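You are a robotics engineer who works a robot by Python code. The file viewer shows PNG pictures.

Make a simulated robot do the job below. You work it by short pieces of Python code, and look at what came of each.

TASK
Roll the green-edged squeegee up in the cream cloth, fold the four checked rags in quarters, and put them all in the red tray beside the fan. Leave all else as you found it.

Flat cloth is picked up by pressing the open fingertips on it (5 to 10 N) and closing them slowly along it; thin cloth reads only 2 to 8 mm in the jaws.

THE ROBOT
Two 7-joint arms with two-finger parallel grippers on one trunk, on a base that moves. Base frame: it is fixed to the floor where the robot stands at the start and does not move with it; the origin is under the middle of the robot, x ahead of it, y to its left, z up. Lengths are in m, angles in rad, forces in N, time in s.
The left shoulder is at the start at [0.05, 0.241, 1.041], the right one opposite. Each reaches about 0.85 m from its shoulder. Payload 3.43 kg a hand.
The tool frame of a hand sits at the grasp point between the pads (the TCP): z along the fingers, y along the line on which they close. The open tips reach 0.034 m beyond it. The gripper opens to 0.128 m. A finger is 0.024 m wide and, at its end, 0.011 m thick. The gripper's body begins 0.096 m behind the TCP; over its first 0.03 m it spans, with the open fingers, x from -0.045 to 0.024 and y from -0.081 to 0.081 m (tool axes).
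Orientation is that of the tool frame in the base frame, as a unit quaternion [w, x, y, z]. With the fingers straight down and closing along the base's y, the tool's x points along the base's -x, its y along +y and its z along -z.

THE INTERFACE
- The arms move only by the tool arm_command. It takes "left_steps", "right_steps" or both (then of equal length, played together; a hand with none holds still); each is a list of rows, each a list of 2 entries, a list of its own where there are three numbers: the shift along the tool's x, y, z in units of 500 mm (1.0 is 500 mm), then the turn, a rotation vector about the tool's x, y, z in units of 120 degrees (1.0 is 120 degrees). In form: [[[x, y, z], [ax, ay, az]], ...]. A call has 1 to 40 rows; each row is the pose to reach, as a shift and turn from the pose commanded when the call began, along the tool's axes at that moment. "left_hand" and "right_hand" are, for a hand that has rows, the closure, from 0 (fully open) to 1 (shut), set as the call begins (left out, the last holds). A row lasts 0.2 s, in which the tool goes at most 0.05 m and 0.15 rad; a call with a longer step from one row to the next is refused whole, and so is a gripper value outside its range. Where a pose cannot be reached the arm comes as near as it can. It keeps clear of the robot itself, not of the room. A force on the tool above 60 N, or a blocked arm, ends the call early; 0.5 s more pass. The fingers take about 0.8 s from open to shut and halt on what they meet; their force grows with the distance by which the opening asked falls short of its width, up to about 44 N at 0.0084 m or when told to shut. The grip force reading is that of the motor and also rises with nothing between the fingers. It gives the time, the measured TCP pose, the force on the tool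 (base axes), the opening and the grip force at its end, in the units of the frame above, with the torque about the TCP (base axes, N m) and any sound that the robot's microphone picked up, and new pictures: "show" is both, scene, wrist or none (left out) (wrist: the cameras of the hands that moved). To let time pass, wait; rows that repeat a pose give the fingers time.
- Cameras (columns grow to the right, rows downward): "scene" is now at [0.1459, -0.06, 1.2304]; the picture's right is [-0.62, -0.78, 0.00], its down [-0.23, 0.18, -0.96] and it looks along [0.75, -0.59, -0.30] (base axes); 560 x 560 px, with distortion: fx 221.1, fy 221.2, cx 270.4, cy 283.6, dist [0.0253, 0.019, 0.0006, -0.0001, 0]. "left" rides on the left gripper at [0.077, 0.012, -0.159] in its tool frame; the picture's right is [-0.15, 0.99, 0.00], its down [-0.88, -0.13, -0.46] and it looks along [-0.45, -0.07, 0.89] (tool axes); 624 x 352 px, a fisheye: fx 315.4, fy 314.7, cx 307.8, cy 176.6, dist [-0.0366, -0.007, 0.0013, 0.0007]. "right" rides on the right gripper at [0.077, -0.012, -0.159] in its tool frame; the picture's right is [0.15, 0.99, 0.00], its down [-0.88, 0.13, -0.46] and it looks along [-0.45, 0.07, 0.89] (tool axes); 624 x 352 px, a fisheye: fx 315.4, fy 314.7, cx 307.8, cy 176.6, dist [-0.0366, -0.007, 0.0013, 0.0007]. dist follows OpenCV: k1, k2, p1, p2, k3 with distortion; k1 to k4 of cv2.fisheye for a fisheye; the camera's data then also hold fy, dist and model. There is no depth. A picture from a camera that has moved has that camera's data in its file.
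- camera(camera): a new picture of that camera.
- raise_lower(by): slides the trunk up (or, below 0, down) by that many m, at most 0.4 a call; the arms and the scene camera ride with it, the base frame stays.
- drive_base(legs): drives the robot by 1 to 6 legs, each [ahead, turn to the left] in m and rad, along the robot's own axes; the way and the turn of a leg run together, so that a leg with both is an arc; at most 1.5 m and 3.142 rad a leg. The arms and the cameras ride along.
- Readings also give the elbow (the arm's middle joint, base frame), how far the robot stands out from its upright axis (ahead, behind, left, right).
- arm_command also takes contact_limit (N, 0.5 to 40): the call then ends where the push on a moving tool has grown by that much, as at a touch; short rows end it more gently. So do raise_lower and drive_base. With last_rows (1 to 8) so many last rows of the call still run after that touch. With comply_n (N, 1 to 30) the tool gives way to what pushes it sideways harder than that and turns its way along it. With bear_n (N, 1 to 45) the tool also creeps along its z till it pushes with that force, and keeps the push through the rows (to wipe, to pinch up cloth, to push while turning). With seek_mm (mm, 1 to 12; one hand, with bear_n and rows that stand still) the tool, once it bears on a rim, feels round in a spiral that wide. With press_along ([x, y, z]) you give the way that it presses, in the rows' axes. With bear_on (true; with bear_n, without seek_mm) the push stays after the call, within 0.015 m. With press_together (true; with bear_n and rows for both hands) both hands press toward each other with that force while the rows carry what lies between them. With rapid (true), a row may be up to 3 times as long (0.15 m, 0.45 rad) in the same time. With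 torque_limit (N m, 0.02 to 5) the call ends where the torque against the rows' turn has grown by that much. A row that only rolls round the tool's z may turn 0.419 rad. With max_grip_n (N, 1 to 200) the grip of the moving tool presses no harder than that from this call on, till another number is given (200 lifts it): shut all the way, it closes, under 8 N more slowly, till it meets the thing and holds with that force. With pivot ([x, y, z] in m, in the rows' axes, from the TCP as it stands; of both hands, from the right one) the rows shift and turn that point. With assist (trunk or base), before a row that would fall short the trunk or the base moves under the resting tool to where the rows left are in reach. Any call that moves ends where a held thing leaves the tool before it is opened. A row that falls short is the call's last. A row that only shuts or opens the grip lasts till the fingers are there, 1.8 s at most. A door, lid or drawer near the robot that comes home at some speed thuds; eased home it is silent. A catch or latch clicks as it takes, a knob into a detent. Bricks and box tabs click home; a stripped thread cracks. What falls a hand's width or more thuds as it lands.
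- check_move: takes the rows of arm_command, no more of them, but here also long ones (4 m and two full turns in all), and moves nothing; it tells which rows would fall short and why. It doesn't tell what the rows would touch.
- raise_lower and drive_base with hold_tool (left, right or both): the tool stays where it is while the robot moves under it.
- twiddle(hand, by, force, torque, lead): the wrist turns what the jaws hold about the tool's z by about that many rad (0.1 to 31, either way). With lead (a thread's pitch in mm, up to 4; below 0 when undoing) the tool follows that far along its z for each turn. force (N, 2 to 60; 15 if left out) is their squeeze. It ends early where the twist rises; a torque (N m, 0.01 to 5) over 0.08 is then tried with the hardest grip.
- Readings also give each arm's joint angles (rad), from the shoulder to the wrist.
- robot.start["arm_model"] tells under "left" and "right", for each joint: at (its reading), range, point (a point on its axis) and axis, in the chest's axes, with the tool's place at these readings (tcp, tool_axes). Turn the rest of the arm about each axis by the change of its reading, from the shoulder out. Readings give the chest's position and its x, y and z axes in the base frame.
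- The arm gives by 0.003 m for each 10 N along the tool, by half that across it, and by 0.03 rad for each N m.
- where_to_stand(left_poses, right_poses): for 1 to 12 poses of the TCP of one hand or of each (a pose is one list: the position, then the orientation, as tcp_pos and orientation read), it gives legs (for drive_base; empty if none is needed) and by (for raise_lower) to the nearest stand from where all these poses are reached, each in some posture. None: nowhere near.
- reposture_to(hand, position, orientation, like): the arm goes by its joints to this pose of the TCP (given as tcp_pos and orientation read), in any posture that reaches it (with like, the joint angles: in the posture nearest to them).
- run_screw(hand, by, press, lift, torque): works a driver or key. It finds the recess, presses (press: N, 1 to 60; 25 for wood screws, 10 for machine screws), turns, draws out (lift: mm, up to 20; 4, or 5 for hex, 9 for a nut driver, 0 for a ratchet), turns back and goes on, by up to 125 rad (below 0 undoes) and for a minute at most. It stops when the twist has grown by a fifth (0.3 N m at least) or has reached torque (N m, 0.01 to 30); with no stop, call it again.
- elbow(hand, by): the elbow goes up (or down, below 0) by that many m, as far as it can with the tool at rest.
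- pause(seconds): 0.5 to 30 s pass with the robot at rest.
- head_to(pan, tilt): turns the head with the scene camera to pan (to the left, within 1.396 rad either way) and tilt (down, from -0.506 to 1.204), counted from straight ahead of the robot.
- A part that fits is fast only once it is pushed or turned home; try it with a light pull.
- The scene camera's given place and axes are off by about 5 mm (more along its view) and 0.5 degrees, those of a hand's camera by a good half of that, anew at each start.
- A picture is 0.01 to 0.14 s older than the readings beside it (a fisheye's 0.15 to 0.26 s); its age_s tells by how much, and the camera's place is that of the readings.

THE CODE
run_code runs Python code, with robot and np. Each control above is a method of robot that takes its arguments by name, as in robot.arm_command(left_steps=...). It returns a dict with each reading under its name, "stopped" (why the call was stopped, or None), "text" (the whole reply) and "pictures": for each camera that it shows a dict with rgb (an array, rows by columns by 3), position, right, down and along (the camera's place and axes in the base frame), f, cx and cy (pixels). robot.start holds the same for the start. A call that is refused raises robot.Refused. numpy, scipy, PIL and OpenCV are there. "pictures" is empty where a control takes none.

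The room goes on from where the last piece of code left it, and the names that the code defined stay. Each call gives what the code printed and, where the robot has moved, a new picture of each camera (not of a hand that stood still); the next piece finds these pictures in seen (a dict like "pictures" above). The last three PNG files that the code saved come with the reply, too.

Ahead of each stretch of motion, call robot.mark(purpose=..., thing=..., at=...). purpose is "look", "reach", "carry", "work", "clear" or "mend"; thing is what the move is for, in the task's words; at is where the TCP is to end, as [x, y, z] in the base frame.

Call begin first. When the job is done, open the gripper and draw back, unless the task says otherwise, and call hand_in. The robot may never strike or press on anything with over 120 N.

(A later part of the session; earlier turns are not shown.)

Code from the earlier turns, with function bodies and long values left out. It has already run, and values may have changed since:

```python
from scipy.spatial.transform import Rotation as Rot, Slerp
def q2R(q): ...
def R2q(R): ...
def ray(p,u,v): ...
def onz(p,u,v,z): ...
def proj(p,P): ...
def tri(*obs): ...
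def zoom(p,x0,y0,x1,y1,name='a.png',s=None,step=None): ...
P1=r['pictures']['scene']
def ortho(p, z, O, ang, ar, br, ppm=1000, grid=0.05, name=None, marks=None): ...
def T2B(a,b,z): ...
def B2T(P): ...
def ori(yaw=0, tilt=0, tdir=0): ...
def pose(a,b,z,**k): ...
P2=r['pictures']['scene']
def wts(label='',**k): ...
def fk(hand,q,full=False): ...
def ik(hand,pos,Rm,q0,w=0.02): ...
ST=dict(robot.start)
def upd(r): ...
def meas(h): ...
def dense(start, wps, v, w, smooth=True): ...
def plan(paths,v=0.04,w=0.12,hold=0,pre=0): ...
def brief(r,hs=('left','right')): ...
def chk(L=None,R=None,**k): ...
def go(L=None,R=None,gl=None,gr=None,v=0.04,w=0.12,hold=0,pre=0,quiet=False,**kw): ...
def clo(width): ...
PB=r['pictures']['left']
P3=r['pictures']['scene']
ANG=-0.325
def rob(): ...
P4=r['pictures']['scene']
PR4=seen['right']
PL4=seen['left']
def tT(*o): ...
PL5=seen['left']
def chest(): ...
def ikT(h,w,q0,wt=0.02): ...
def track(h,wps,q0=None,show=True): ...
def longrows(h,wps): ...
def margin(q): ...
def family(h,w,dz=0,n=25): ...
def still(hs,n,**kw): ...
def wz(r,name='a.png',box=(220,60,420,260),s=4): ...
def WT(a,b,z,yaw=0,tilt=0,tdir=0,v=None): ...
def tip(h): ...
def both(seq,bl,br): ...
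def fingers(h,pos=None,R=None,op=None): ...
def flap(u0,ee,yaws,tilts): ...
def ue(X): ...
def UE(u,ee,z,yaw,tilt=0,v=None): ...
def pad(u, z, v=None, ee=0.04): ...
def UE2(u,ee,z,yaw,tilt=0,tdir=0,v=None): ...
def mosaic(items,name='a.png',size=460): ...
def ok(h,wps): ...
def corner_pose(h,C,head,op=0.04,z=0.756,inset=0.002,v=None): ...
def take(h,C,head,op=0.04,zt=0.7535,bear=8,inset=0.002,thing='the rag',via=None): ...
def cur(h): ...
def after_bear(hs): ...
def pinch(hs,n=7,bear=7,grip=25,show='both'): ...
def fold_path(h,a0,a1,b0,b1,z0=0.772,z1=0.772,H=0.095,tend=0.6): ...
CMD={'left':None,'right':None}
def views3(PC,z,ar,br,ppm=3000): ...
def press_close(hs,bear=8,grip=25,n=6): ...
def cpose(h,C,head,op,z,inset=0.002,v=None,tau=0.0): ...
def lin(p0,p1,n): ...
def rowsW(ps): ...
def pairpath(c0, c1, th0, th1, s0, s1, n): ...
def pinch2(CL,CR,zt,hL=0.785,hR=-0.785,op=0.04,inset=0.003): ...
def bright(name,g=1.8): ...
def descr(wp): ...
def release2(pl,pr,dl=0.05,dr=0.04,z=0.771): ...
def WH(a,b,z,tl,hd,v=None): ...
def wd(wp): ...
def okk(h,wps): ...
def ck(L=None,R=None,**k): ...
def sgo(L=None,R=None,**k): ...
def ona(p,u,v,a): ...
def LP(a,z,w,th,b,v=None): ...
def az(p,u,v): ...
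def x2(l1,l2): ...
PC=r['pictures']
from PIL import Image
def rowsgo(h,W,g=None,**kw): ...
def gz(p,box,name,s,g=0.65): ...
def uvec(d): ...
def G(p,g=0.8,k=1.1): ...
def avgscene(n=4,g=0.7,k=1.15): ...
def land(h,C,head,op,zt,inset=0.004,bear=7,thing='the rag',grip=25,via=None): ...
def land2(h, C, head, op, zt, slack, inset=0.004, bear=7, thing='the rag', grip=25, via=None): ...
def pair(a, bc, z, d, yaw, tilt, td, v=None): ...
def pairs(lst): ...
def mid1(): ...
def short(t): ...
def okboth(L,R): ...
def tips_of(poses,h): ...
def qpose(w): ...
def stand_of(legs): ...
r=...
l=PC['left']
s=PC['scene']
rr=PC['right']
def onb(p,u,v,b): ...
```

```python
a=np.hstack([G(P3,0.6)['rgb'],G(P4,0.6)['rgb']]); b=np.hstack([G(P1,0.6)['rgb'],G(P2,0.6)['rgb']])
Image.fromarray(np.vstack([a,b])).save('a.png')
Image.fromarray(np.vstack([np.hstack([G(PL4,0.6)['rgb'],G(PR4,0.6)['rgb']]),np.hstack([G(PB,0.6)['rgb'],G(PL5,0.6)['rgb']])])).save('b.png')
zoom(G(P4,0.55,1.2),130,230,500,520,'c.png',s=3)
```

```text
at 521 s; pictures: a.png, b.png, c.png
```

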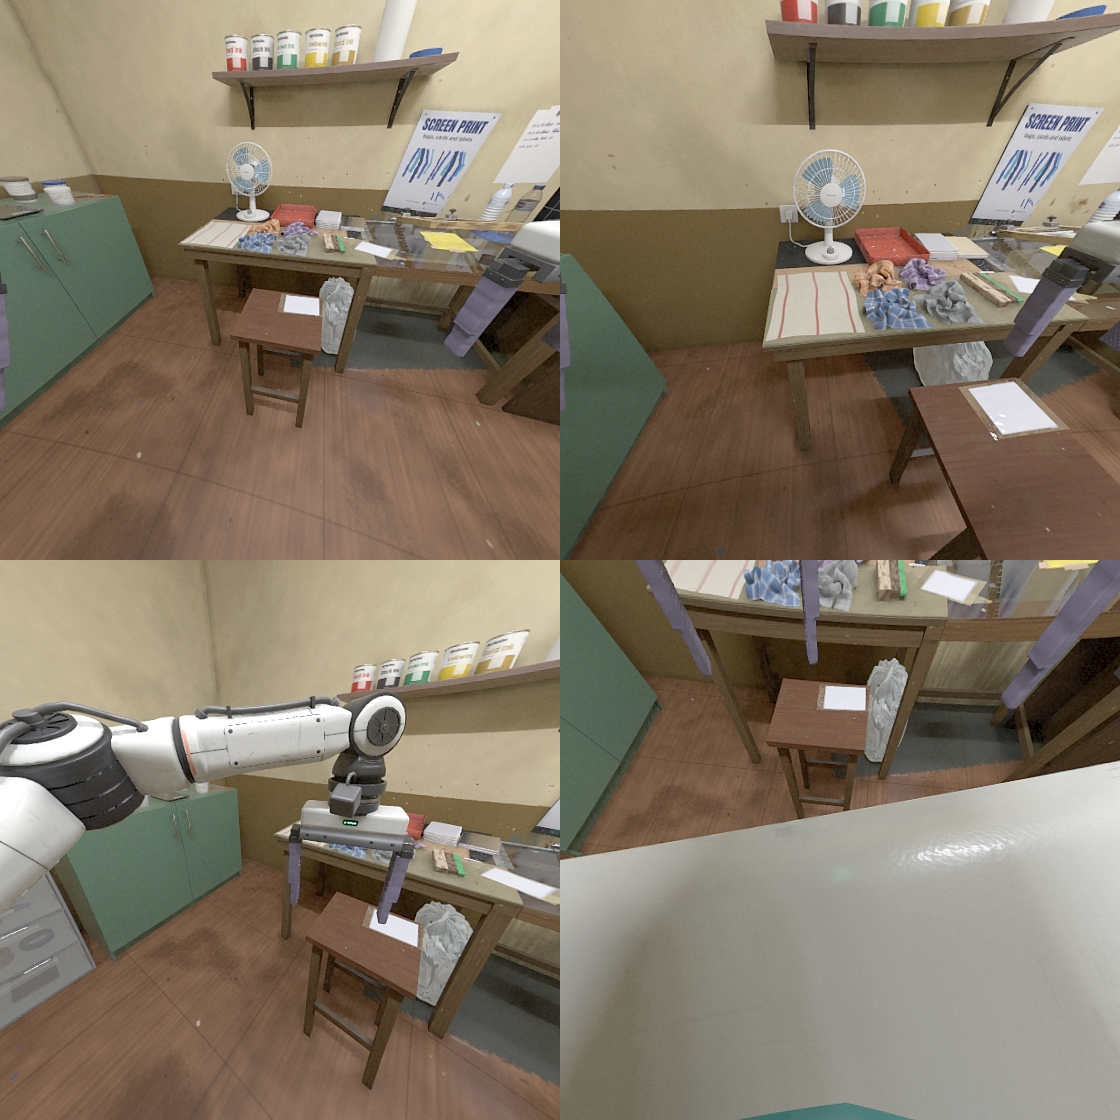

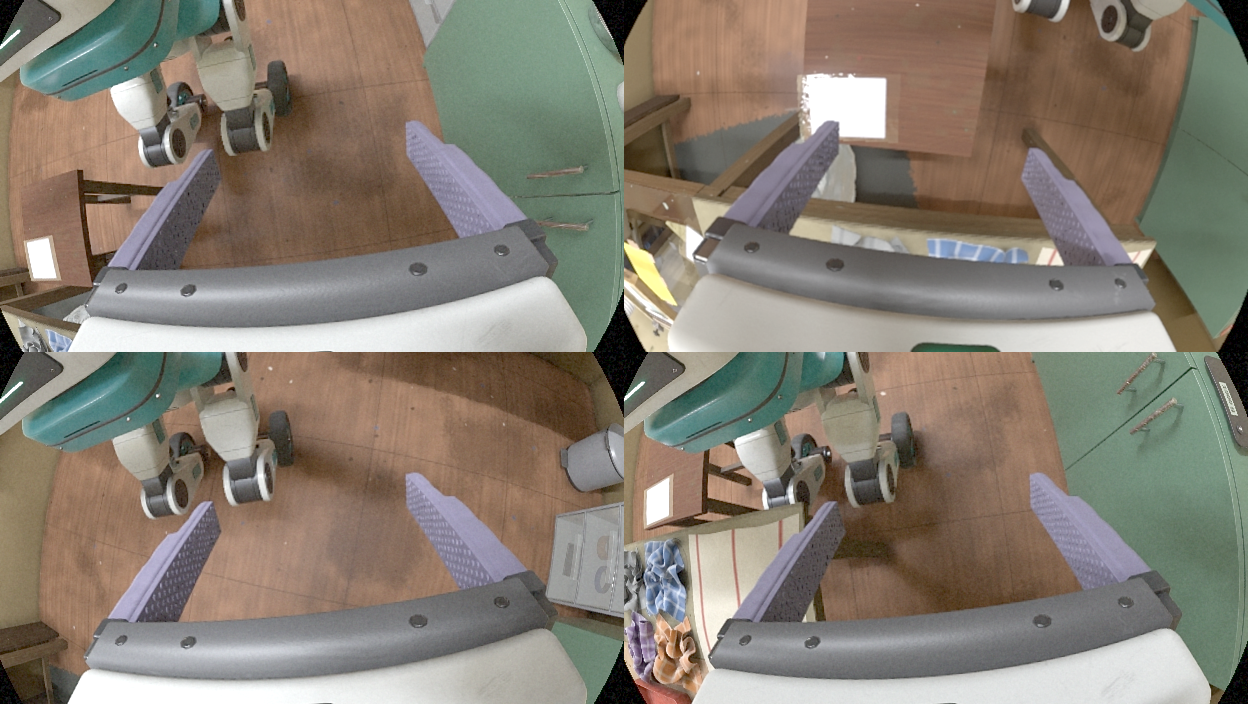

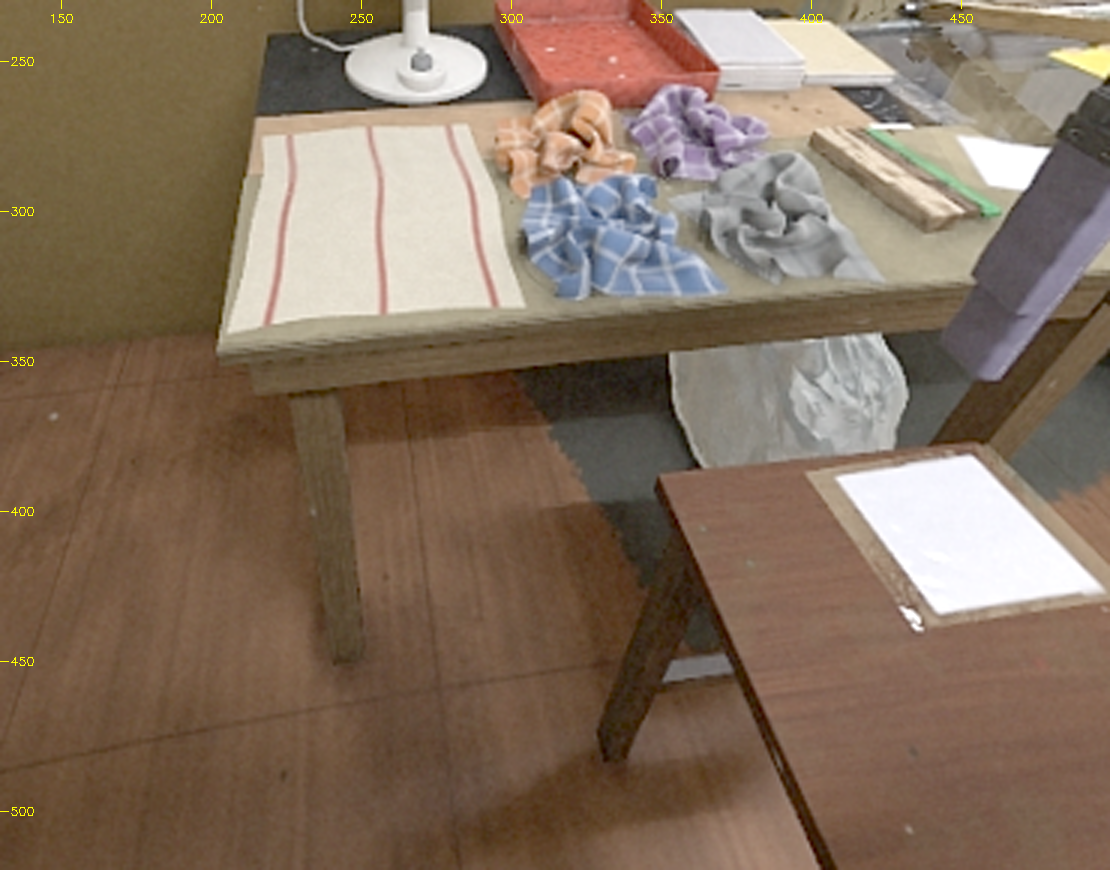

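```python
def base():
    x,y,th=ST['robot x, y, heading']; c=B2T(np.array([x,y,0]))
    return np.round([c[0],c[1],th-ANG,ST['chest position'][2]],4)
BASE0=base(); print(BASE0)
robot.mark(purpose='mend',thing='the orange checked rag',at=list(map(float,T2B(0.985,0.333,0.864))))
r=upd(robot.drive_base(legs=[[-0.2,0.0]])); CMD['left']=CMD['right']=None
brief(r); print(base()); PC.update(r['pictures'])
r=robot.camera(camera='right'); PC['right']=r['pictures']['right']
S=avgscene(2,0.55,1.2); zoom(S,200,280,480,520,'a.png',s=4)
```

```text
[0.7773 0.5844 0.001  1.1445]
t=522.5
  left T=[0.9471 0.8683 0.9049] F=[0.7 0.6 0.3] open=0.0165 gf=0.1 q=[ 1.21  1.29 -1.2   2.14  1.63 -1.49 -0.77]
  right T=[0.986  0.3339 0.8635] F=[ 0.  -0.3 -1.9] open=0.0163 gf=0.1 q=[ 1.58  1.11 -1.75  2.13  1.4  -1.3  -0.61]
  > stops so far: 1
[0.5762 0.589  0.004  1.1445]
at 523 s; pictures: scene, right, left, a.png
```

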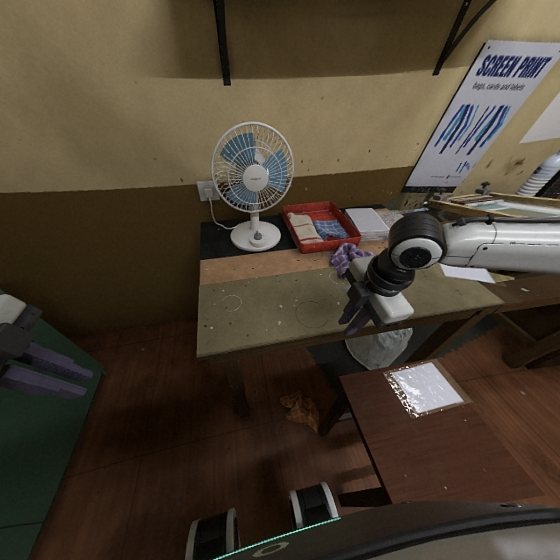

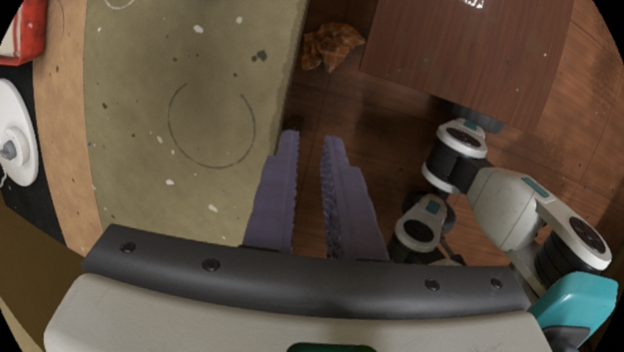

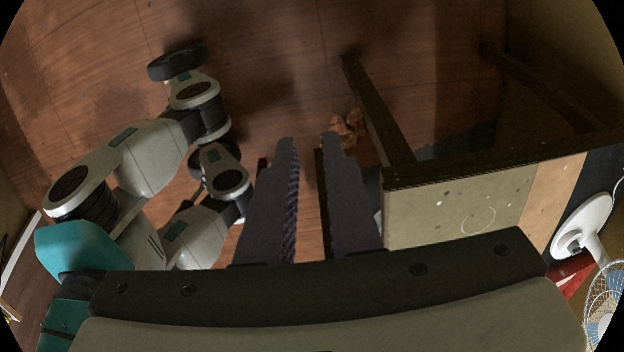

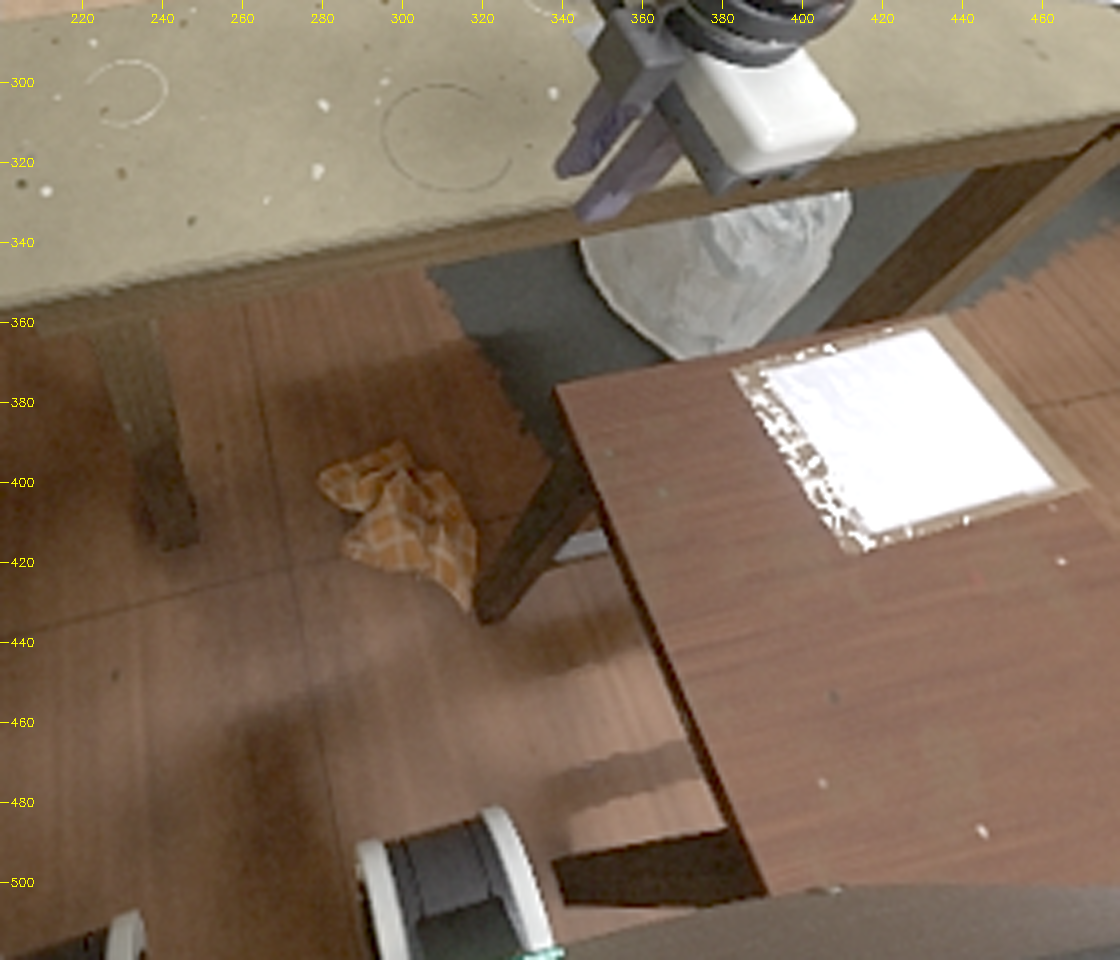

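```python
s2=PC['scene']; r2=PC['right']
print('stool far-left',tT((s,374,461),(s2,338,375.5)),tT((s2,338,375.5),(r2,359,68)))
for z in (0.57,0.6): print('stool near-left',B2T(onz(r2,523,132,z)),B2T(onz(rr,596,170,z)))
print('stool feet',B2T(onz(s2,319,435,0)),B2T(onz(s2,323,435,0)),B2T(onz(s2,338,494,0)),B2T(onz(s2,340,506,0)))
print('bench foot',B2T(onz(s2,240,416,0)),B2T(onz(s2,250,415,0)))
print('edge',B2T(onz(s2,197,356,0.7535)),B2T(onz(s2,300,336,0.7535)))
ortho(S,0.01,(0,0),ANG,(0.85,1.2),(0.2,0.55),2800,0.02,'a.png')
ortho(G(r2,0.55,1.2),0.01,(0,0),ANG,(0.85,1.2),(0.2,0.55),2800,0.02,'b.png')
```

```text
stool far-left (array([0.953 , 0.3173, 0.6132]), [0.0007, 0.0007]) (array([0.9613, 0.3085, 0.5879]), [0.0001, 0.0001])
stool near-left [0.6684 0.3147 0.57  ] [0.6361 0.313  0.57  ]
stool near-left [0.6894 0.3102 0.6   ] [0.6725 0.3086 0.6   ]
stool feet [0.9108 0.295  0.    ] [0.9073 0.2761 0.    ] [0.7118 0.2886 0.    ] [0.6803 0.2949 0.    ]
bench foot [1.0634 0.6619 0.    ] [1.0576 0.6114 0.    ]
edge [1.0223 0.7026 0.7535] [1.0259 0.4288 0.7535]
at 523 s; pictures: a.png, b.png
```

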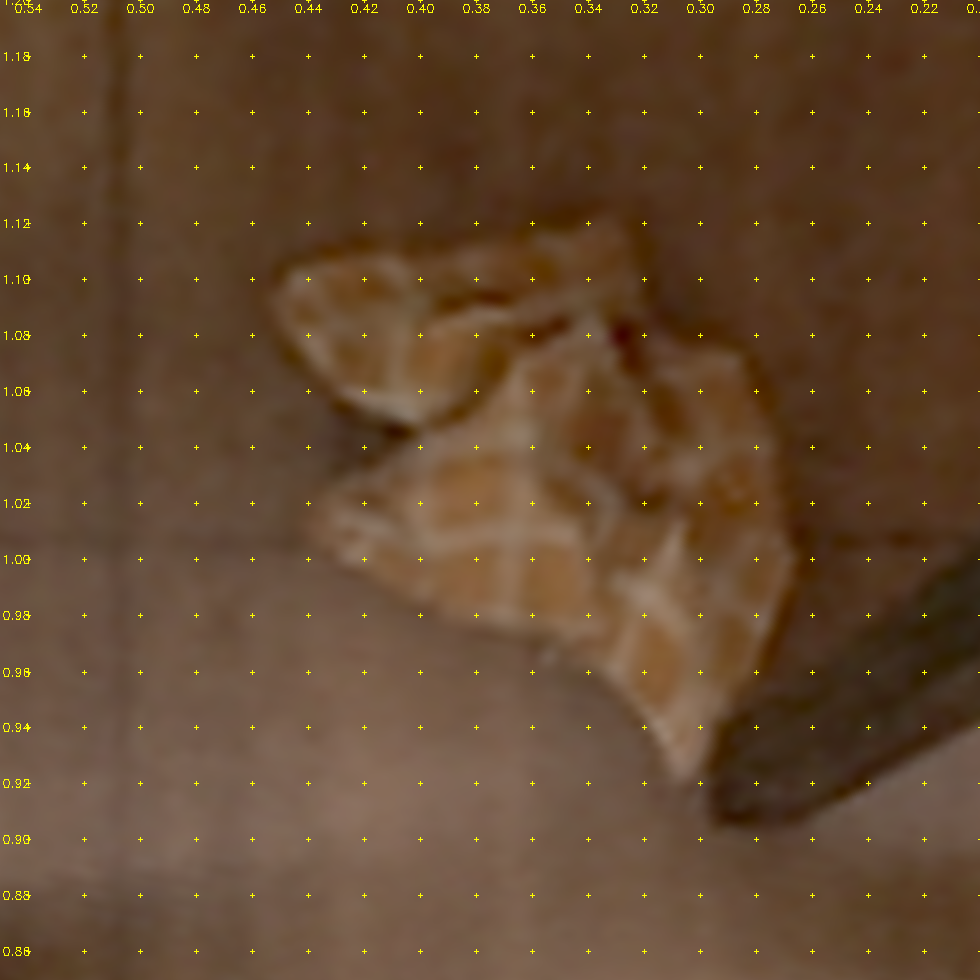

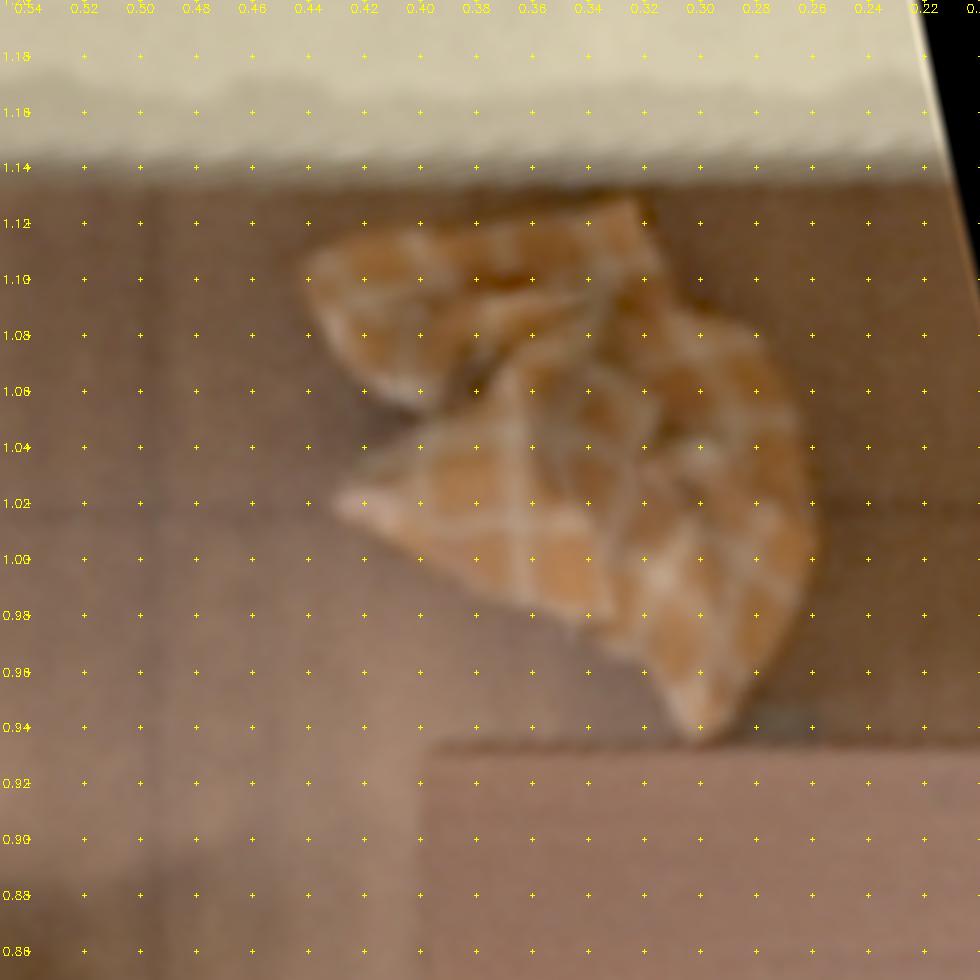

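```python
OBS={'top':((1.025,1.68),(-1.5,0.705),(0.728,0.756)),'apron':((1.043,1.66),(-1.5,0.685),(0.655,0.73)),'bleg':((1.055,1.107),(0.61,0.665),(0,0.7)),
     'stool':((0.675,0.96),(-0.03,0.317),(0.57,0.605)),'sleg1':((0.90,0.945),(0.26,0.303),(0,0.58)),'sleg2':((0.675,0.72),(0.26,0.303),(0,0.58)),'srail':((0.68,0.945),(0.0,0.303),(0.1,0.58))}
def dbox(P,B):
    lo=np.array([b[0] for b in B]);hi=np.array([b[1] for b in B])
    return np.linalg.norm(np.maximum(np.maximum(lo-P,P-hi),0),axis=-1)
def chestT(bs):
    c=T2B(bs[0],bs[1],bs[3]); A=Rot.from_euler('z',ANG+bs[2]).as_matrix(); return c,A
def armpts(q,bs,h='right'):
    c,A=chestT(bs); tcp,Rt,pts=fk(h,q,True)
    f=lambda x:B2T(c+A@x)
    seg=lambda a,b,n=10:np.array([f(a+(b-a)*t) for t in np.linspace(0,1,n)])
    T=lambda x,y,z:f(tcp+Rt@np.array([x,y,z]))
    return {'sh':(seg(pts[1],pts[1],1),0.075),'up':(seg(pts[1],pts[3]),0.06),'fore':(seg(pts[3],pts[5]),0.052),'wr':(seg(pts[5],tcp-Rt[:,2]*0.13),0.05),
      'body':(np.array([T(x,y,z) for x in(-0.045,0.024) for y in np.linspace(-0.081,0.081,5) for z in(-0.096,-0.15)]),0.0),
      'cam':(np.array([T(0.08,-0.012,z) for z in(-0.16,-0.185)]),0.033),'fing':(np.array([T(0,y,z) for y in(-0.05,0.05) for z in(0.034,-0.03,-0.09)]),0.012)},[f(p_) for p_ in pts]
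def clear(q,bs):
    P,pts=armpts(q,bs); out=[]
    for k,(X,r_) in P.items():
        for o,B in OBS.items(): out.append((round(float(dbox(X,B).min()-r_),3),k,o))
    return sorted(out)[:3],np.round(pts[3],3),round(float(np.linalg.norm(pts[5]-pts[1])),3)
def ikb(w,q0,bs,wt=0.02):
    c,A=chestT(bs); return ik('right',A.T@(w[0]-c),A.T@w[1].as_matrix(),np.array(q0,float),wt)
q=np.array(ST['right_joint angles']); bs=base()
W1=[WT(0.94,0.40,0.78,1.1,0.08,0.4),WT(0.915,0.445,0.66,0.5,0,0),WT(0.91,0.45,0.55,0.3,0,0),WT(0.91,0.45,0.45,0.3,0,0)]
for w in W1:
    q,e1,e2=ikb(w,q,bs); print(np.round(q,2),round(e1,4),clear(q,bs))
for bs2 in [(0.576,0.589,0.4,1.1445),(0.576,0.589,0.8,1.1445),(0.67,0.686,0.8,1.1445)]:
    q,e1,e2=ikb(W1[-1],q,bs2); print(np.round(q,2),round(e1,4),clear(q,bs2))
for w,z in [(WT(0.92,0.45,0.29,0.3,0.1,-1.2),1.1445),(WT(0.92,0.45,0.12,0.3,0.1,-1.2),0.9745),(WT(1.02,0.37,0.15,0.3,0.28,-0.9),0.9745),(WT(1.02,0.37,0.004,0.3,0.28,-0.9),0.8285),(WT(1.02,0.37,0.004,0.3,0.1,-0.9),0.8285)]:
    bs2=(0.67,0.686,0.8,z); q,e1,e2=ikb(w,q,bs2); print(np.round(q,2),round(e1,4),clear(q,bs2))
print(ck(None,W1))
```

```text
[ 1.43  0.93 -1.76  2.2   1.25 -1.33  0.23] 0.0 ([(0.036, 'fing', 'top'), (0.067, 'fing', 'apron'), (0.16, 'body', 'top')], array([0.827, 0.113, 1.112]), 0.311)
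[ 1.11  0.68 -1.78  1.96  1.03 -1.27  0.91] 0.0 ([(0.046, 'body', 'top'), (0.074, 'fing', 'top'), (0.078, 'body', 'apron')], array([0.852, 0.168, 1.029]), 0.372)
[ 0.9   0.56 -1.81  1.65  0.87 -1.09  1.05] 0.0 ([(0.048, 'body', 'top'), (0.065, 'wr', 'top'), (0.066, 'body', 'apron')], array([0.838, 0.2  , 0.971]), 0.442)
[ 0.74  0.39 -1.84  1.24  0.86 -0.86  0.93] 0.0 ([(0.049, 'body', 'stool'), (0.063, 'body', 'sleg1'), (0.063, 'body', 'srail')], array([0.823, 0.248, 0.925]), 0.52)
[ 0.58  0.77 -1.76  1.51  0.65 -0.78  1.33] 0.0 ([(0.049, 'body', 'stool'), (0.063, 'body', 'sleg1'), (0.063, 'body', 'srail')], array([0.91 , 0.25 , 0.944]), 0.471)
[ 0.24  1.03 -1.63  1.65  0.31 -0.64  1.85] 0.0 ([(0.046, 'fore', 'top'), (0.049, 'body', 'stool'), (0.063, 'body', 'sleg1')], array([0.995, 0.308, 0.971]), 0.443)
[-0.13  1.04 -1.57  1.67 -0.2  -0.64  2.23] 0.0 ([(0.032, 'fore', 'top'), (0.049, 'body', 'stool'), (0.06, 'fore', 'apron')], array([1.047, 0.359, 0.972]), 0.438)
[-0.04  0.44 -1.62  0.64 -0.06 -0.28  2.18] 0.0001 ([(0.036, 'fore', 'top'), (0.057, 'fore', 'apron'), (0.065, 'up', 'top')], array([0.951, 0.464, 0.856]), 0.592)
[-0.04  0.44 -1.62  0.63 -0.06 -0.28  2.18] 0.0 ([(0.023, 'up', 'top'), (0.032, 'up', 'apron'), (0.033, 'fore', 'top')], array([0.951, 0.464, 0.686]), 0.592)
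[-0.02  0.61 -1.64  0.7  -0.01 -0.36  2.14] 0.0 ([(-0.02, 'up', 'top'), (-0.012, 'fore', 'top'), (-0.007, 'up', 'apron')], array([0.99 , 0.437, 0.71 ]), 0.587)
[-0.02  0.61 -1.64  0.7  -0.01 -0.36  2.14] 0.0 ([(0.025, 'up', 'apron'), (0.037, 'up', 'top'), (0.04, 'cam', 'sleg1')], array([0.99 , 0.437, 0.564]), 0.587)
[-0.1   0.66 -1.43  0.63 -0.14 -0.07  2.1 ] 0.0 ([(0.014, 'cam', 'sleg1'), (0.014, 'cam', 'srail'), (0.025, 'up', 'apron')], array([0.986, 0.417, 0.572]), 0.593)
every row is in reach
at 523 s; pictures: scene
```

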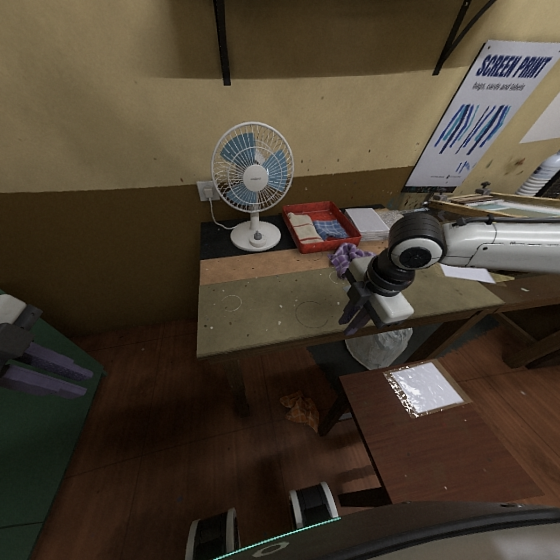

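```python
def bodyclear(bs):
    c,A=chestT((bs[0],bs[1],bs[2],0)); out=[]
    parts={'knee':[(x,y,z) for x in np.linspace(0.1,0.35,8) for y in(-0.2,-0.135,-0.07,0.07,0.2) for z in(0.25,0.45)],
           'wheel':[(x,-0.23,0.1) for x in(-0.14,-0.02,0.1)],'back':[(x,y,0.6) for x in(-0.29,-0.15,0) for y in(-0.17,0,0.17)],'chest':[(0.18,y,0.75) for y in(-0.2,0,0.2)]}
    for k,X in parts.items():
        X=np.array([B2T(c+A@np.array(x)) for x in X])
        for o,B in OBS.items(): out.append((round(float(dbox(X,B).min()),3),k,o))
    return sorted(out)[:2]
def fromS(S_,th): 
    c=np.array(S_)-0.05*uvec(th)-0.241*uvec(th-np.pi/2); return (c[0],c[1],th)
res=[]
Gp=(1.01,0.375)
for th in (0.5,0.65,0.8,0.95):
  for Sa in (0.80,0.83,0.86,0.89):
    for Sb in (0.47,0.50,0.53,0.56,0.59):
        off=np.hypot(Gp[0]-Sa,Gp[1]-Sb)
        if not 0.17<off<0.262: continue
        c=fromS((Sa,Sb),th); bc=bodyclear(c)
        if bc[0][0]<0.03: continue
        td=np.arctan2(Gp[1]-Sb,Gp[0]-Sa)
        for tl in (0.1,0.2):
            w=WT(*Gp,0.002,0.0,tl,td); q,e1,e2=ikb(w,[0,0.6,-1.62,0.6,0,-0.3,2.2],c+(0.8285,),0.05)
            if e1>0.002: continue
            c1=clear(q,c+(0.8285,)); c2=clear(q,c+(0.875,))
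            res.append((min(c1[0][0][0],c2[0][0][0]),th,Sa,Sb,tl,c1[2],c1[0][0],c2[0][0],bc[0],np.round(q,2)))
res.sort(key=lambda x:-x[0])
for x in res[:14]: print(x)
```

```text
(0.028, 0.5, 0.83, 0.56, 0.1, 0.604, (0.028, 'body', 'sleg1'), (0.028, 'body', 'sleg1'), (0.059, 'knee', 'bleg'), array([ 0.18,  0.59, -1.89,  0.45,  0.02,  0.06,  2.32]))
(0.028, 0.65, 0.83, 0.56, 0.1, 0.604, (0.028, 'body', 'sleg1'), (0.028, 'body', 'sleg1'), (0.095, 'knee', 'bleg'), array([ 0.09,  0.61, -1.73,  0.45,  0.05,  0.06,  2.3 ]))
(0.028, 0.8, 0.83, 0.56, 0.1, 0.604, (0.028, 'body', 'sleg1'), (0.028, 'body', 'sleg1'), (0.128, 'wheel', 'sleg2'), array([-0.02,  0.61, -1.56,  0.45,  0.08,  0.06,  2.28]))
(0.028, 0.95, 0.83, 0.56, 0.1, 0.604, (0.028, 'body', 'sleg1'), (0.028, 'body', 'sleg1'), (0.101, 'back', 'stool'), array([-0.12,  0.6 , -1.39,  0.45,  0.11,  0.06,  2.26]))
(0.027, 0.5, 0.83, 0.53, 0.1, 0.596, (0.027, 'body', 'sleg1'), (0.027, 'body', 'sleg1'), (0.03, 'knee', 'bleg'), array([ 0.25,  0.6 , -1.98,  0.58,  0.14, -0.03,  2.26]))
(0.027, 0.5, 0.86, 0.56, 0.2, 0.591, (0.027, 'body', 'sleg1'), (0.027, 'body', 'sleg1'), (0.043, 'knee', 'bleg'), array([ 0.1 ,  0.63, -1.7 ,  0.64,  0.04, -0.21,  2.13]))
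(0.027, 0.65, 0.83, 0.53, 0.1, 0.596, (0.027, 'body', 'sleg1'), (0.027, 'body', 'sleg1'), (0.07, 'knee', 'bleg'), array([ 0.15,  0.63, -1.8 ,  0.58,  0.13, -0.03,  2.28]))
(0.027, 0.65, 0.86, 0.56, 0.2, 0.591, (0.027, 'body', 'sleg1'), (0.027, 'body', 'sleg1'), (0.076, 'knee', 'bleg'), array([ 0.02,  0.63, -1.59,  0.64,  0.01, -0.21,  2.22]))
(0.027, 0.8, 0.83, 0.53, 0.1, 0.596, (0.027, 'body', 'sleg1'), (0.027, 'body', 'sleg1'), (0.098, 'wheel', 'sleg2'), array([ 0.04,  0.64, -1.63,  0.58,  0.11, -0.03,  2.3 ]))
(0.027, 0.95, 0.83, 0.53, 0.1, 0.596, (0.027, 'body', 'sleg1'), (0.027, 'body', 'sleg1'), (0.079, 'wheel', 'sleg2'), array([-0.07,  0.64, -1.45,  0.58,  0.1 , -0.03,  2.32]))
(0.026, 0.5, 0.8, 0.53, 0.1, 0.605, (0.026, 'body', 'sleg1'), (0.026, 'body', 'sleg1'), (0.046, 'knee', 'bleg'), array([ 0.28,  0.54, -2.08,  0.42,  0.04,  0.08,  2.47]))
(0.026, 0.5, 0.86, 0.56, 0.1, 0.596, (0.03, 'body', 'sleg1'), (0.026, 'up', 'apron'), (0.043, 'knee', 'bleg'), array([ 0.13,  0.63, -1.79,  0.57,  0.04, -0.03,  2.21]))
(0.026, 0.65, 0.8, 0.53, 0.1, 0.605, (0.026, 'body', 'sleg1'), (0.026, 'body', 'sleg1'), (0.089, 'knee', 'bleg'), array([ 0.19,  0.58, -1.92,  0.43,  0.07,  0.08,  2.44]))
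(0.026, 0.65, 0.86, 0.56, 0.1, 0.596, (0.03, 'body', 'sleg1'), (0.026, 'up', 'apron'), (0.076, 'knee', 'bleg'), array([ 0.02,  0.64, -1.61,  0.57,  0.03, -0.03,  2.22]))
at 523 s; pictures: none, as the robot has not moved
```

```python
def evalstand(c,Gp=(1.01,0.375),H=(0.89,0.46),yaw=2.3,tl=0.22,verbose=False):
    S_=np.array(c[:2])+0.05*uvec(c[2])+0.241*uvec(c[2]-np.pi/2)
    td=np.arctan2(Gp[1]-S_[1],Gp[0]-S_[0]); q=np.array([0.0,0.6,-1.62,0.7,0,-0.3,0.0]); out=[]
    mid=(np.array(H)+np.array(Gp))/2
    for w,z in [(WT(*H,0.45,yaw),1.1445),(WT(*H,0.285,yaw,0.1,td),1.1445),(WT(*H,0.13,yaw,0.1,td),0.99),(WT(*H,0.05,yaw,0.1,td),0.91),(WT(*mid,0.04,yaw,0.15,td),0.885),(WT(*Gp,0.05,yaw,tl,td),0.875),(WT(*Gp,0.003,yaw,tl,td),0.8285)]:
        q0=q.copy(); q0[2]=-1.62
        q,e1,e2=ikb(w,q0,tuple(c)+(z,),0.05); k=clear(q,tuple(c)+(z,)); out.append((k[0][0],k[2],round(e1,3)))
        if verbose: print(np.round(q,2),k,round(e1,4))
    return np.round(S_,3),bodyclear(c)[0],out
for c in [(0.654,0.712,0.65),(0.64,0.70,0.65),(0.628,0.662,0.95),(0.617,0.646,0.95),(0.635,0.663,0.9),(0.64,0.685,0.8),(0.68,0.72,0.5)]:
    x=evalstand(c); print(c,x[0],x[1]); print('   ',x[2])
```

```text
(0.654, 0.712, 0.65) [0.84 0.55] (0.081, 'knee', 'bleg')
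    [((0.058, 'cam', 'apron'), 0.437, np.float64(0.0)), ((0.084, 'fore', 'top'), 0.595, np.float64(0.001)), ((0.071, 'up', 'top'), 0.596, np.float64(0.0)), ((0.086, 'up', 'stool'), 0.596, np.float64(0.0)), ((0.057, 'body', 'sleg1'), 0.593, np.float64(0.0)), ((0.021, 'body', 'sleg1'), 0.591, np.float64(0.0)), ((0.021, 'body', 'sleg1'), 0.592, np.float64(0.0))]
(0.64, 0.7, 0.65) [0.826 0.538] (0.079, 'knee', 'bleg')
    [((0.058, 'cam', 'apron'), 0.437, np.float64(0.0)), ((0.086, 'cam', 'sleg1'), 0.595, np.float64(0.001)), ((0.078, 'up', 'top'), 0.596, np.float64(0.0)), ((0.079, 'up', 'stool'), 0.596, np.float64(0.0)), ((0.056, 'body', 'sleg1'), 0.593, np.float64(0.0)), ((0.019, 'body', 'sleg1'), 0.592, np.float64(0.0)), ((0.019, 'body', 'sleg1'), 0.592, np.float64(0.0))]
(0.628, 0.662, 0.95) [0.853 0.562] (0.078, 'back', 'stool')
    [((0.045, 'fore', 'top'), 0.438, np.float64(0.0)), ((0.069, 'fore', 'top'), 0.596, np.float64(0.001)), ((0.053, 'up', 'top'), 0.597, np.float64(0.0)), ((0.07, 'up', 'top'), 0.597, np.float64(0.0)), ((0.045, 'up', 'apron'), 0.593, np.float64(0.0)), ((0.018, 'up', 'apron'), 0.591, np.float64(0.0)), ((0.022, 'body', 'sleg1'), 0.592, np.float64(0.0))]
(0.617, 0.646, 0.95) [0.842 0.546] (0.088, 'back', 'stool')
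    [((0.047, 'fore', 'top'), 0.436, np.float64(0.0)), ((0.072, 'fore', 'top'), 0.595, np.float64(0.001)), ((0.056, 'up', 'top'), 0.596, np.float64(0.0)), ((0.075, 'up', 'apron'), 0.596, np.float64(0.0)), ((0.049, 'up', 'apron'), 0.592, np.float64(0.0)), ((0.021, 'body', 'sleg1'), 0.59, np.float64(0.0)), ((0.021, 'body', 'sleg1'), 0.59, np.float64(0.0))]
(0.635, 0.663, 0.9) [0.855 0.552] (0.088, 'back', 'stool')
    [((0.046, 'fore', 'top'), 0.436, np.float64(0.0)), ((0.069, 'fore', 'top'), 0.595, np.float64(0.001)), ((0.052, 'up', 'top'), 0.596, np.float64(0.0)), ((0.069, 'up', 'top'), 0.596, np.float64(0.0)), ((0.043, 'up', 'apron'), 0.591, np.float64(0.0)), ((0.015, 'up', 'apron'), 0.589, np.float64(0.0)), ((0.022, 'body', 'sleg1'), 0.589, np.float64(0.0))]
(0.64, 0.685, 0.8) [0.848 0.553] (0.112, 'knee', 'bleg')
    [((0.051, 'fore', 'top'), 0.437, np.float64(0.0)), ((0.076, 'fore', 'top'), 0.595, np.float64(0.001)), ((0.06, 'up', 'top'), 0.596, np.float64(0.0)), ((0.077, 'up', 'top'), 0.596, np.float64(0.0)), ((0.051, 'up', 'apron'), 0.592, np.float64(0.0)), ((0.021, 'body', 'sleg1'), 0.59, np.float64(0.0)), ((0.022, 'body', 'sleg1'), 0.591, np.float64(0.0))]
(0.68, 0.72, 0.5) [0.839 0.532] (0.03, 'knee', 'bleg')
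    [((0.058, 'cam', 'apron'), 0.434, np.float64(0.0)), ((0.086, 'cam', 'sleg1'), 0.594, np.float64(0.001)), ((0.078, 'up', 'top'), 0.595, np.float64(0.0)), ((0.068, 'up', 'stool'), 0.595, np.float64(0.0)), ((0.045, 'up', 'stool'), 0.59, np.float64(0.0)), ((0.02, 'body', 'sleg1'), 0.588, np.float64(0.0)), ((0.02, 'body', 'sleg1'), 0.588, np.float64(0.0))]
at 523 s; pictures: none, as the robot has not moved
```

```python
q=np.array(ST['right_joint angles']); bs=base()
W1=[WT(0.925,0.41,0.79,1.9,0.08,0.4),WT(0.89,0.46,0.68,2.25,0,0),WT(0.885,0.465,0.56,2.3,0,0),WT(0.885,0.465,0.45,2.3,0,0)]
for w in W1:
    q,e1,e2=ikb(w,q,bs); print(np.round(q,2),round(e1,4),clear(q,bs))
robot.mark(purpose='mend',thing='the orange checked rag',at=list(map(float,T2B(0.885,0.465,0.484))))
r=sgo(R=W1,v=0.04,hold=1,show='both'); PC.update(r['pictures'])
print(base(),clear(np.array(ST['right_joint angles']),base()),B2T(ST['right_elbow']))
```

```text
[ 1.5   0.91 -1.82  2.26  1.27 -1.32 -0.49] 0.0 ([(0.053, 'fing', 'top'), (0.083, 'fing', 'apron'), (0.172, 'body', 'top')], array([0.834, 0.117, 1.124]), 0.296)
[ 1.29  0.63 -1.97  2.07  1.07 -1.21 -0.66] 0.0 ([(0.078, 'body', 'top'), (0.084, 'fing', 'top'), (0.102, 'fing', 'apron')], array([0.877, 0.182, 1.064]), 0.346)
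[ 1.06  0.49 -2.06  1.74  0.9  -1.01 -0.73] 0.0 ([(0.045, 'cam', 'top'), (0.064, 'body', 'top'), (0.066, 'cam', 'apron')], array([0.869, 0.217, 1.   ]), 0.423)
[ 0.85  0.33 -2.09  1.3   0.89 -0.79 -0.84] 0.0 ([(0.063, 'cam', 'apron'), (0.065, 'cam', 'top'), (0.071, 'cam', 'stool')], array([0.846, 0.265, 0.941]), 0.51)
t=525.6
  right T=[0.8847 0.4654 0.4836] F=[-2.  -1.4 -0.1] open=0.0163 gf=0.0 q=[ 0.86  0.32 -2.09  1.3   0.89 -0.79 -0.84]
  > right joints allow a turn about the tool's z of: [4.712, -2.443]
  > stops so far: 1
[0.5756 0.589  0.004  1.1437] ([(0.064, 'cam', 'apron'), (0.066, 'cam', 'top'), (0.074, 'cam', 'stool')], array([0.847, 0.268, 0.94 ]), 0.511) [0.8479 0.2646 0.94  ]
at 526 s; pictures: scene, right
```

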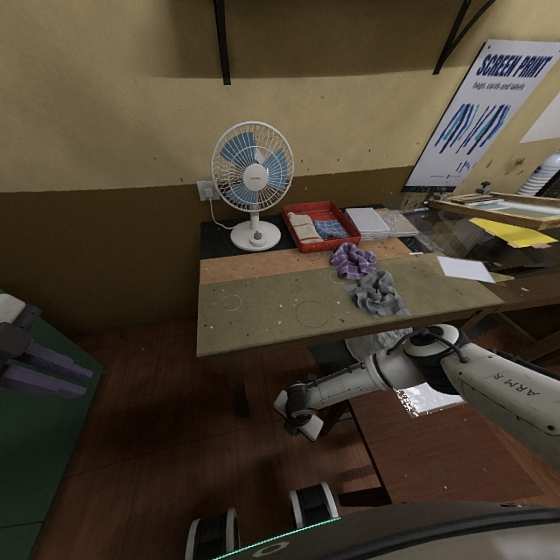

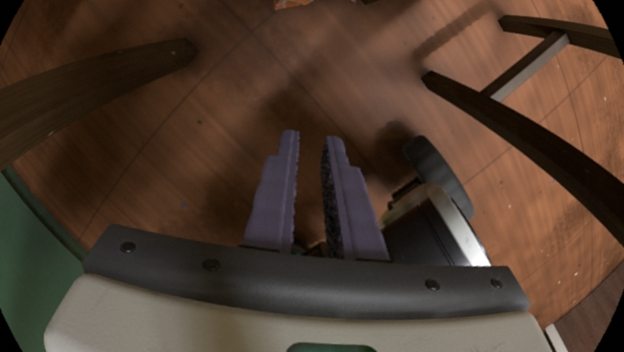

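```python
q=np.array(ST['right_joint angles']); bs=base(); w=W1[-1]
path=[(0.576-0.058*t,0.589,0.004,1.144) for t in(0.5,1)]+[(0.518,0.589,0.72*t,1.144) for t in(0.25,0.5,0.75,1)]+[(0.518+0.168*t*np.cos(0.72),0.589+0.168*t*np.sin(0.72),0.72,1.144) for t in(0.33,0.66,1)]
for b_ in path:
    q,e1,e2=ikb(w,q,b_); print(np.round(q,2),round(e1,4),clear(q,b_)[0][0],clear(q,b_)[1],bodyclear(b_)[0])
r=upd(robot.drive_base(legs=[[-0.058,0.0],[0.0,0.716],[0.168,0.0]],hold_tool='right')); CMD['left']=CMD['right']=None
brief(r); print(base()); PC.update(r['pictures'])
print(clear(np.array(ST['right_joint angles']),base()),bodyclear(base()))
```

```text
[ 0.88  0.3  -2.07  1.2   0.99 -0.77 -0.96] 0.0 (0.063, 'cam', 'apron') [0.823 0.274 0.944] (0.063, 'wheel', 'sleg2')
[ 0.88  0.27 -2.04  1.1   1.09 -0.76 -1.09] 0.0 (0.063, 'cam', 'apron') [0.798 0.284 0.944] (0.08, 'wheel', 'sleg2')
[ 0.86  0.46 -2.04  1.26  0.97 -0.73 -0.88] 0.0 (0.063, 'cam', 'apron') [0.84  0.279 0.952] (0.08, 'wheel', 'sleg2')
[ 0.81  0.65 -2.01  1.4   0.84 -0.69 -0.68] 0.0 (0.063, 'cam', 'apron') [0.879 0.283 0.959] (0.106, 'wheel', 'sleg2')
[ 0.71  0.82 -1.97  1.51  0.69 -0.65 -0.48] 0.0 (0.063, 'cam', 'apron') [0.915 0.297 0.968] (0.096, 'wheel', 'sleg2')
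[ 0.56  0.96 -1.9   1.58  0.51 -0.6  -0.25] 0.0 (0.063, 'cam', 'apron') [0.948 0.322 0.977] (0.102, 'wheel', 'sleg2')
[ 0.42  1.01 -1.86  1.65  0.3  -0.62 -0.1 ] 0.0 (0.063, 'cam', 'apron') [0.974 0.334 0.975] (0.09, 'wheel', 'sleg2')
[ 0.27  1.03 -1.83  1.69  0.08 -0.64  0.06] 0.0 (0.061, 'fore', 'top') [0.999 0.349 0.973] (0.097, 'knee', 'bleg')
[ 0.12  1.03 -1.8   1.69 -0.13 -0.66  0.22] 0.0 (0.053, 'fore', 'top') [1.022 0.369 0.97 ] (0.097, 'knee', 'bleg')
t=537.0
  left T=[0.729  1.1541 0.905 ] F=[-0.9  1.   0.1] open=0.0165 gf=0.0 q=[ 1.2   1.29 -1.19  2.14  1.63 -1.49 -0.78]
  right T=[0.8834 0.4639 0.4844] F=[ 0.2  0.4 -0.2] open=0.0163 gf=0.0 q=[ 0.13  1.03 -1.84  1.69 -0.16 -0.66  0.27]
  > stops so far: 1
[0.6415 0.6958 0.737  1.1446]
([(0.054, 'fore', 'top'), (0.066, 'cam', 'apron'), (0.067, 'cam', 'top')], array([1.026, 0.374, 0.969]), 0.435) [(0.101, 'knee', 'bleg'), (0.116, 'chest', 'top')]
at 537 s; pictures: scene, left
```

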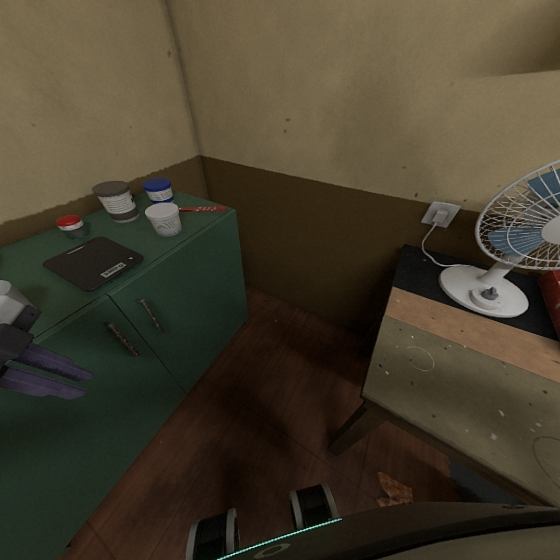

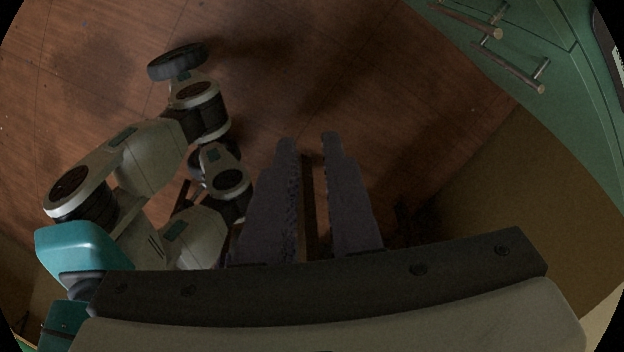

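```python
r=robot.camera(camera='left'); l=PC['left']=r['pictures']['left']; s=PC['scene']
print('handle ends',tT((l,499,34),(s,108,324)),tT((l,541,89),(s,141,300)))
print('cab foot',B2T(onz(s,248,321,0)),B2T(onz(s,186,393,0)),B2T(onz(s,68,546,0)))
Pl,pl=armpts(np.array(ST['left_joint angles']),base(),'left')
for k,(X,r_) in Pl.items(): print(k,'max b',round(X[:,1].max()+r_,3),'a',np.round([X[:,0].min(),X[:,0].max()],2))
bs=base(); q=np.array(ST['right_joint angles'])
S_=bs[:2]+0.05*uvec(bs[2])+0.241*uvec(bs[2]-np.pi/2); print('S',S_)
Gp=np.array([1.02,0.382]); td=np.arctan2(*(Gp-S_)[::-1]); print(td,np.linalg.norm(Gp-S_))
for w,z in [(WT(0.90,0.46,0.36,2.2,0.1,td),1.1445),(WT(0.91,0.455,0.29,2.1,0.13,td),1.1445),(WT(0.91,0.455,0.17,2.1,0.13,td),1.0245),(WT(0.91,0.455,0.045,2.1,0.13,td),0.8995),(WT(0.97,0.415,0.055,2.1,0.2,td),0.8995),(WT(0.97,0.415,0.035,2.1,0.2,td),0.87),(WT(*Gp,0.045,2.1,0.25,td),0.865),(WT(*Gp,0.003,2.1,0.22,td),0.8285)]:
    b_=tuple(bs[:3])+(z,); q,e1,e2=ikb(w,q,b_); print(np.round(q,2),round(e1,4),clear(q,b_))
```

```text
handle ends (array([0.8361, 1.3076, 0.8065]), [0.0009, 0.0009]) (array([0.93  , 1.3099, 0.802 ]), [0.0005, 0.0005])
cab foot [1.4496 1.3727 0.    ] [0.8945 1.3961 0.    ] [0.3422 1.3804 0.    ]
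sh max b 0.983 a [0.52 0.52]
up max b 1.251 a [0.39 0.52]
fore max b 1.243 a [0.39 0.69]
wr max b 1.236 a [0.69 0.71]
body max b 1.245 a [0.63 0.8 ]
cam max b 1.263 a [0.64 0.64]
fing max b 1.21 a [0.68 0.77]
S [0.8405 0.5509]
-0.7550991375128356 0.24650640462639453
[ 0.09  0.75 -1.79  1.22 -0.1  -0.58  0.35] 0.0 ([(0.039, 'fore', 'top'), (0.065, 'fore', 'apron'), (0.066, 'cam', 'stool')], array([0.984, 0.417, 0.904]), 0.522)
[ 0.02  0.44 -1.71  0.62 -0.12 -0.31  0.46] 0.0 ([(0.065, 'fore', 'top'), (0.074, 'cam', 'sleg1'), (0.074, 'cam', 'srail')], array([0.92 , 0.467, 0.856]), 0.593)
[ 0.02  0.44 -1.71  0.62 -0.12 -0.31  0.46] 0.0 ([(0.046, 'up', 'top'), (0.054, 'fore', 'top'), (0.064, 'up', 'apron')], array([0.919, 0.467, 0.736]), 0.593)
[ 0.02  0.44 -1.71  0.62 -0.12 -0.31  0.46] 0.0 ([(0.071, 'up', 'apron'), (0.073, 'up', 'top'), (0.074, 'cam', 'sleg1')], array([0.919, 0.467, 0.611]), 0.593)
[ 0.05  0.51 -1.74  0.59 -0.07 -0.28  0.43] 0.0 ([(0.049, 'up', 'apron'), (0.057, 'cam', 'sleg1'), (0.057, 'cam', 'srail')], array([0.939, 0.458, 0.62 ]), 0.595)
[ 0.06  0.57 -1.74  0.71 -0.06 -0.33  0.42] 0.0 ([(0.046, 'up', 'apron'), (0.054, 'fore', 'apron'), (0.056, 'up', 'top')], array([0.953, 0.447, 0.599]), 0.586)
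[ 0.1   0.65 -1.77  0.7  -0.02 -0.3   0.39] 0.0 ([(0.026, 'up', 'apron'), (0.034, 'fore', 'apron'), (0.039, 'body', 'sleg1')], array([0.972, 0.438, 0.607]), 0.587)
[ 0.09  0.63 -1.76  0.63 -0.04 -0.22  0.4 ] 0.0 ([(0.037, 'body', 'sleg1'), (0.037, 'body', 'srail'), (0.049, 'up', 'apron')], array([0.966, 0.441, 0.566]), 0.592)
at 537 s; pictures: none, as the robot has not moved
```

```python
robot.mark(purpose='mend',thing='the orange checked rag',at=list(map(float,T2B(0.91,0.455,0.13))))
r=sgo(R=[WT(0.89,0.465,0.36,2.2,0.08,td),WT(0.905,0.457,0.292,2.1,0.13,td)],gr=clo(0.075),v=0.035)
print(base(),clear(np.array(ST['right_joint angles']),base()))
r=upd(robot.raise_lower(by=-0.19)); CMD['left']=CMD['right']=None
brief(r); print(base(),clear(np.array(ST['right_joint angles']),base()),ST['trunk travel left (down, up)'],ST['stands out'])
for c in('scene','right','left'): PC[c]=robot.camera(camera=c)['pictures'][c]
ortho(G(PC['right'],0.55,1.2),0.01,(0,0),ANG,(0.85,1.2),(0.2,0.55),2800,0.02,'a.png')
```

```text
t=538.7
  right T=[0.9015 0.4601 0.3253] F=[-0.8  1.6 -1.2] open=0.0748 gf=0.0 q=[ 0.    0.45 -1.68  0.65 -0.13 -0.33  0.44]
  > right joints allow a turn about the tool's z of: [4.887, -4.189]
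  > stops so far: 1
[0.6415 0.6958 0.737  1.1446] ([(0.068, 'fore', 'top'), (0.075, 'cam', 'sleg1'), (0.075, 'cam', 'srail')], array([0.918, 0.463, 0.857]), 0.591)
t=541.6
  left T=[0.7291 1.1541 0.7156] F=[ 0.3  2.2 -0.6] open=0.0165 gf=0.0 q=[ 1.2   1.3  -1.19  2.14  1.63 -1.49 -0.78]
  right T=[0.9019 0.46   0.1362] F=[ 0.9 -0.4 -0.8] open=0.0748 gf=0.0 q=[ 0.02  0.45 -1.73  0.66 -0.13 -0.34  0.48]
  > stops so far: 1
[0.6415 0.6958 0.737  0.9549] ([(0.056, 'up', 'top'), (0.062, 'up', 'apron'), (0.068, 'fore', 'top')], array([0.921, 0.464, 0.668]), 0.59) [-0.126, 0.275] [0.43, 0.28, 0.6, 0.43]
at 542 s; pictures: scene, right, left, a.png
```

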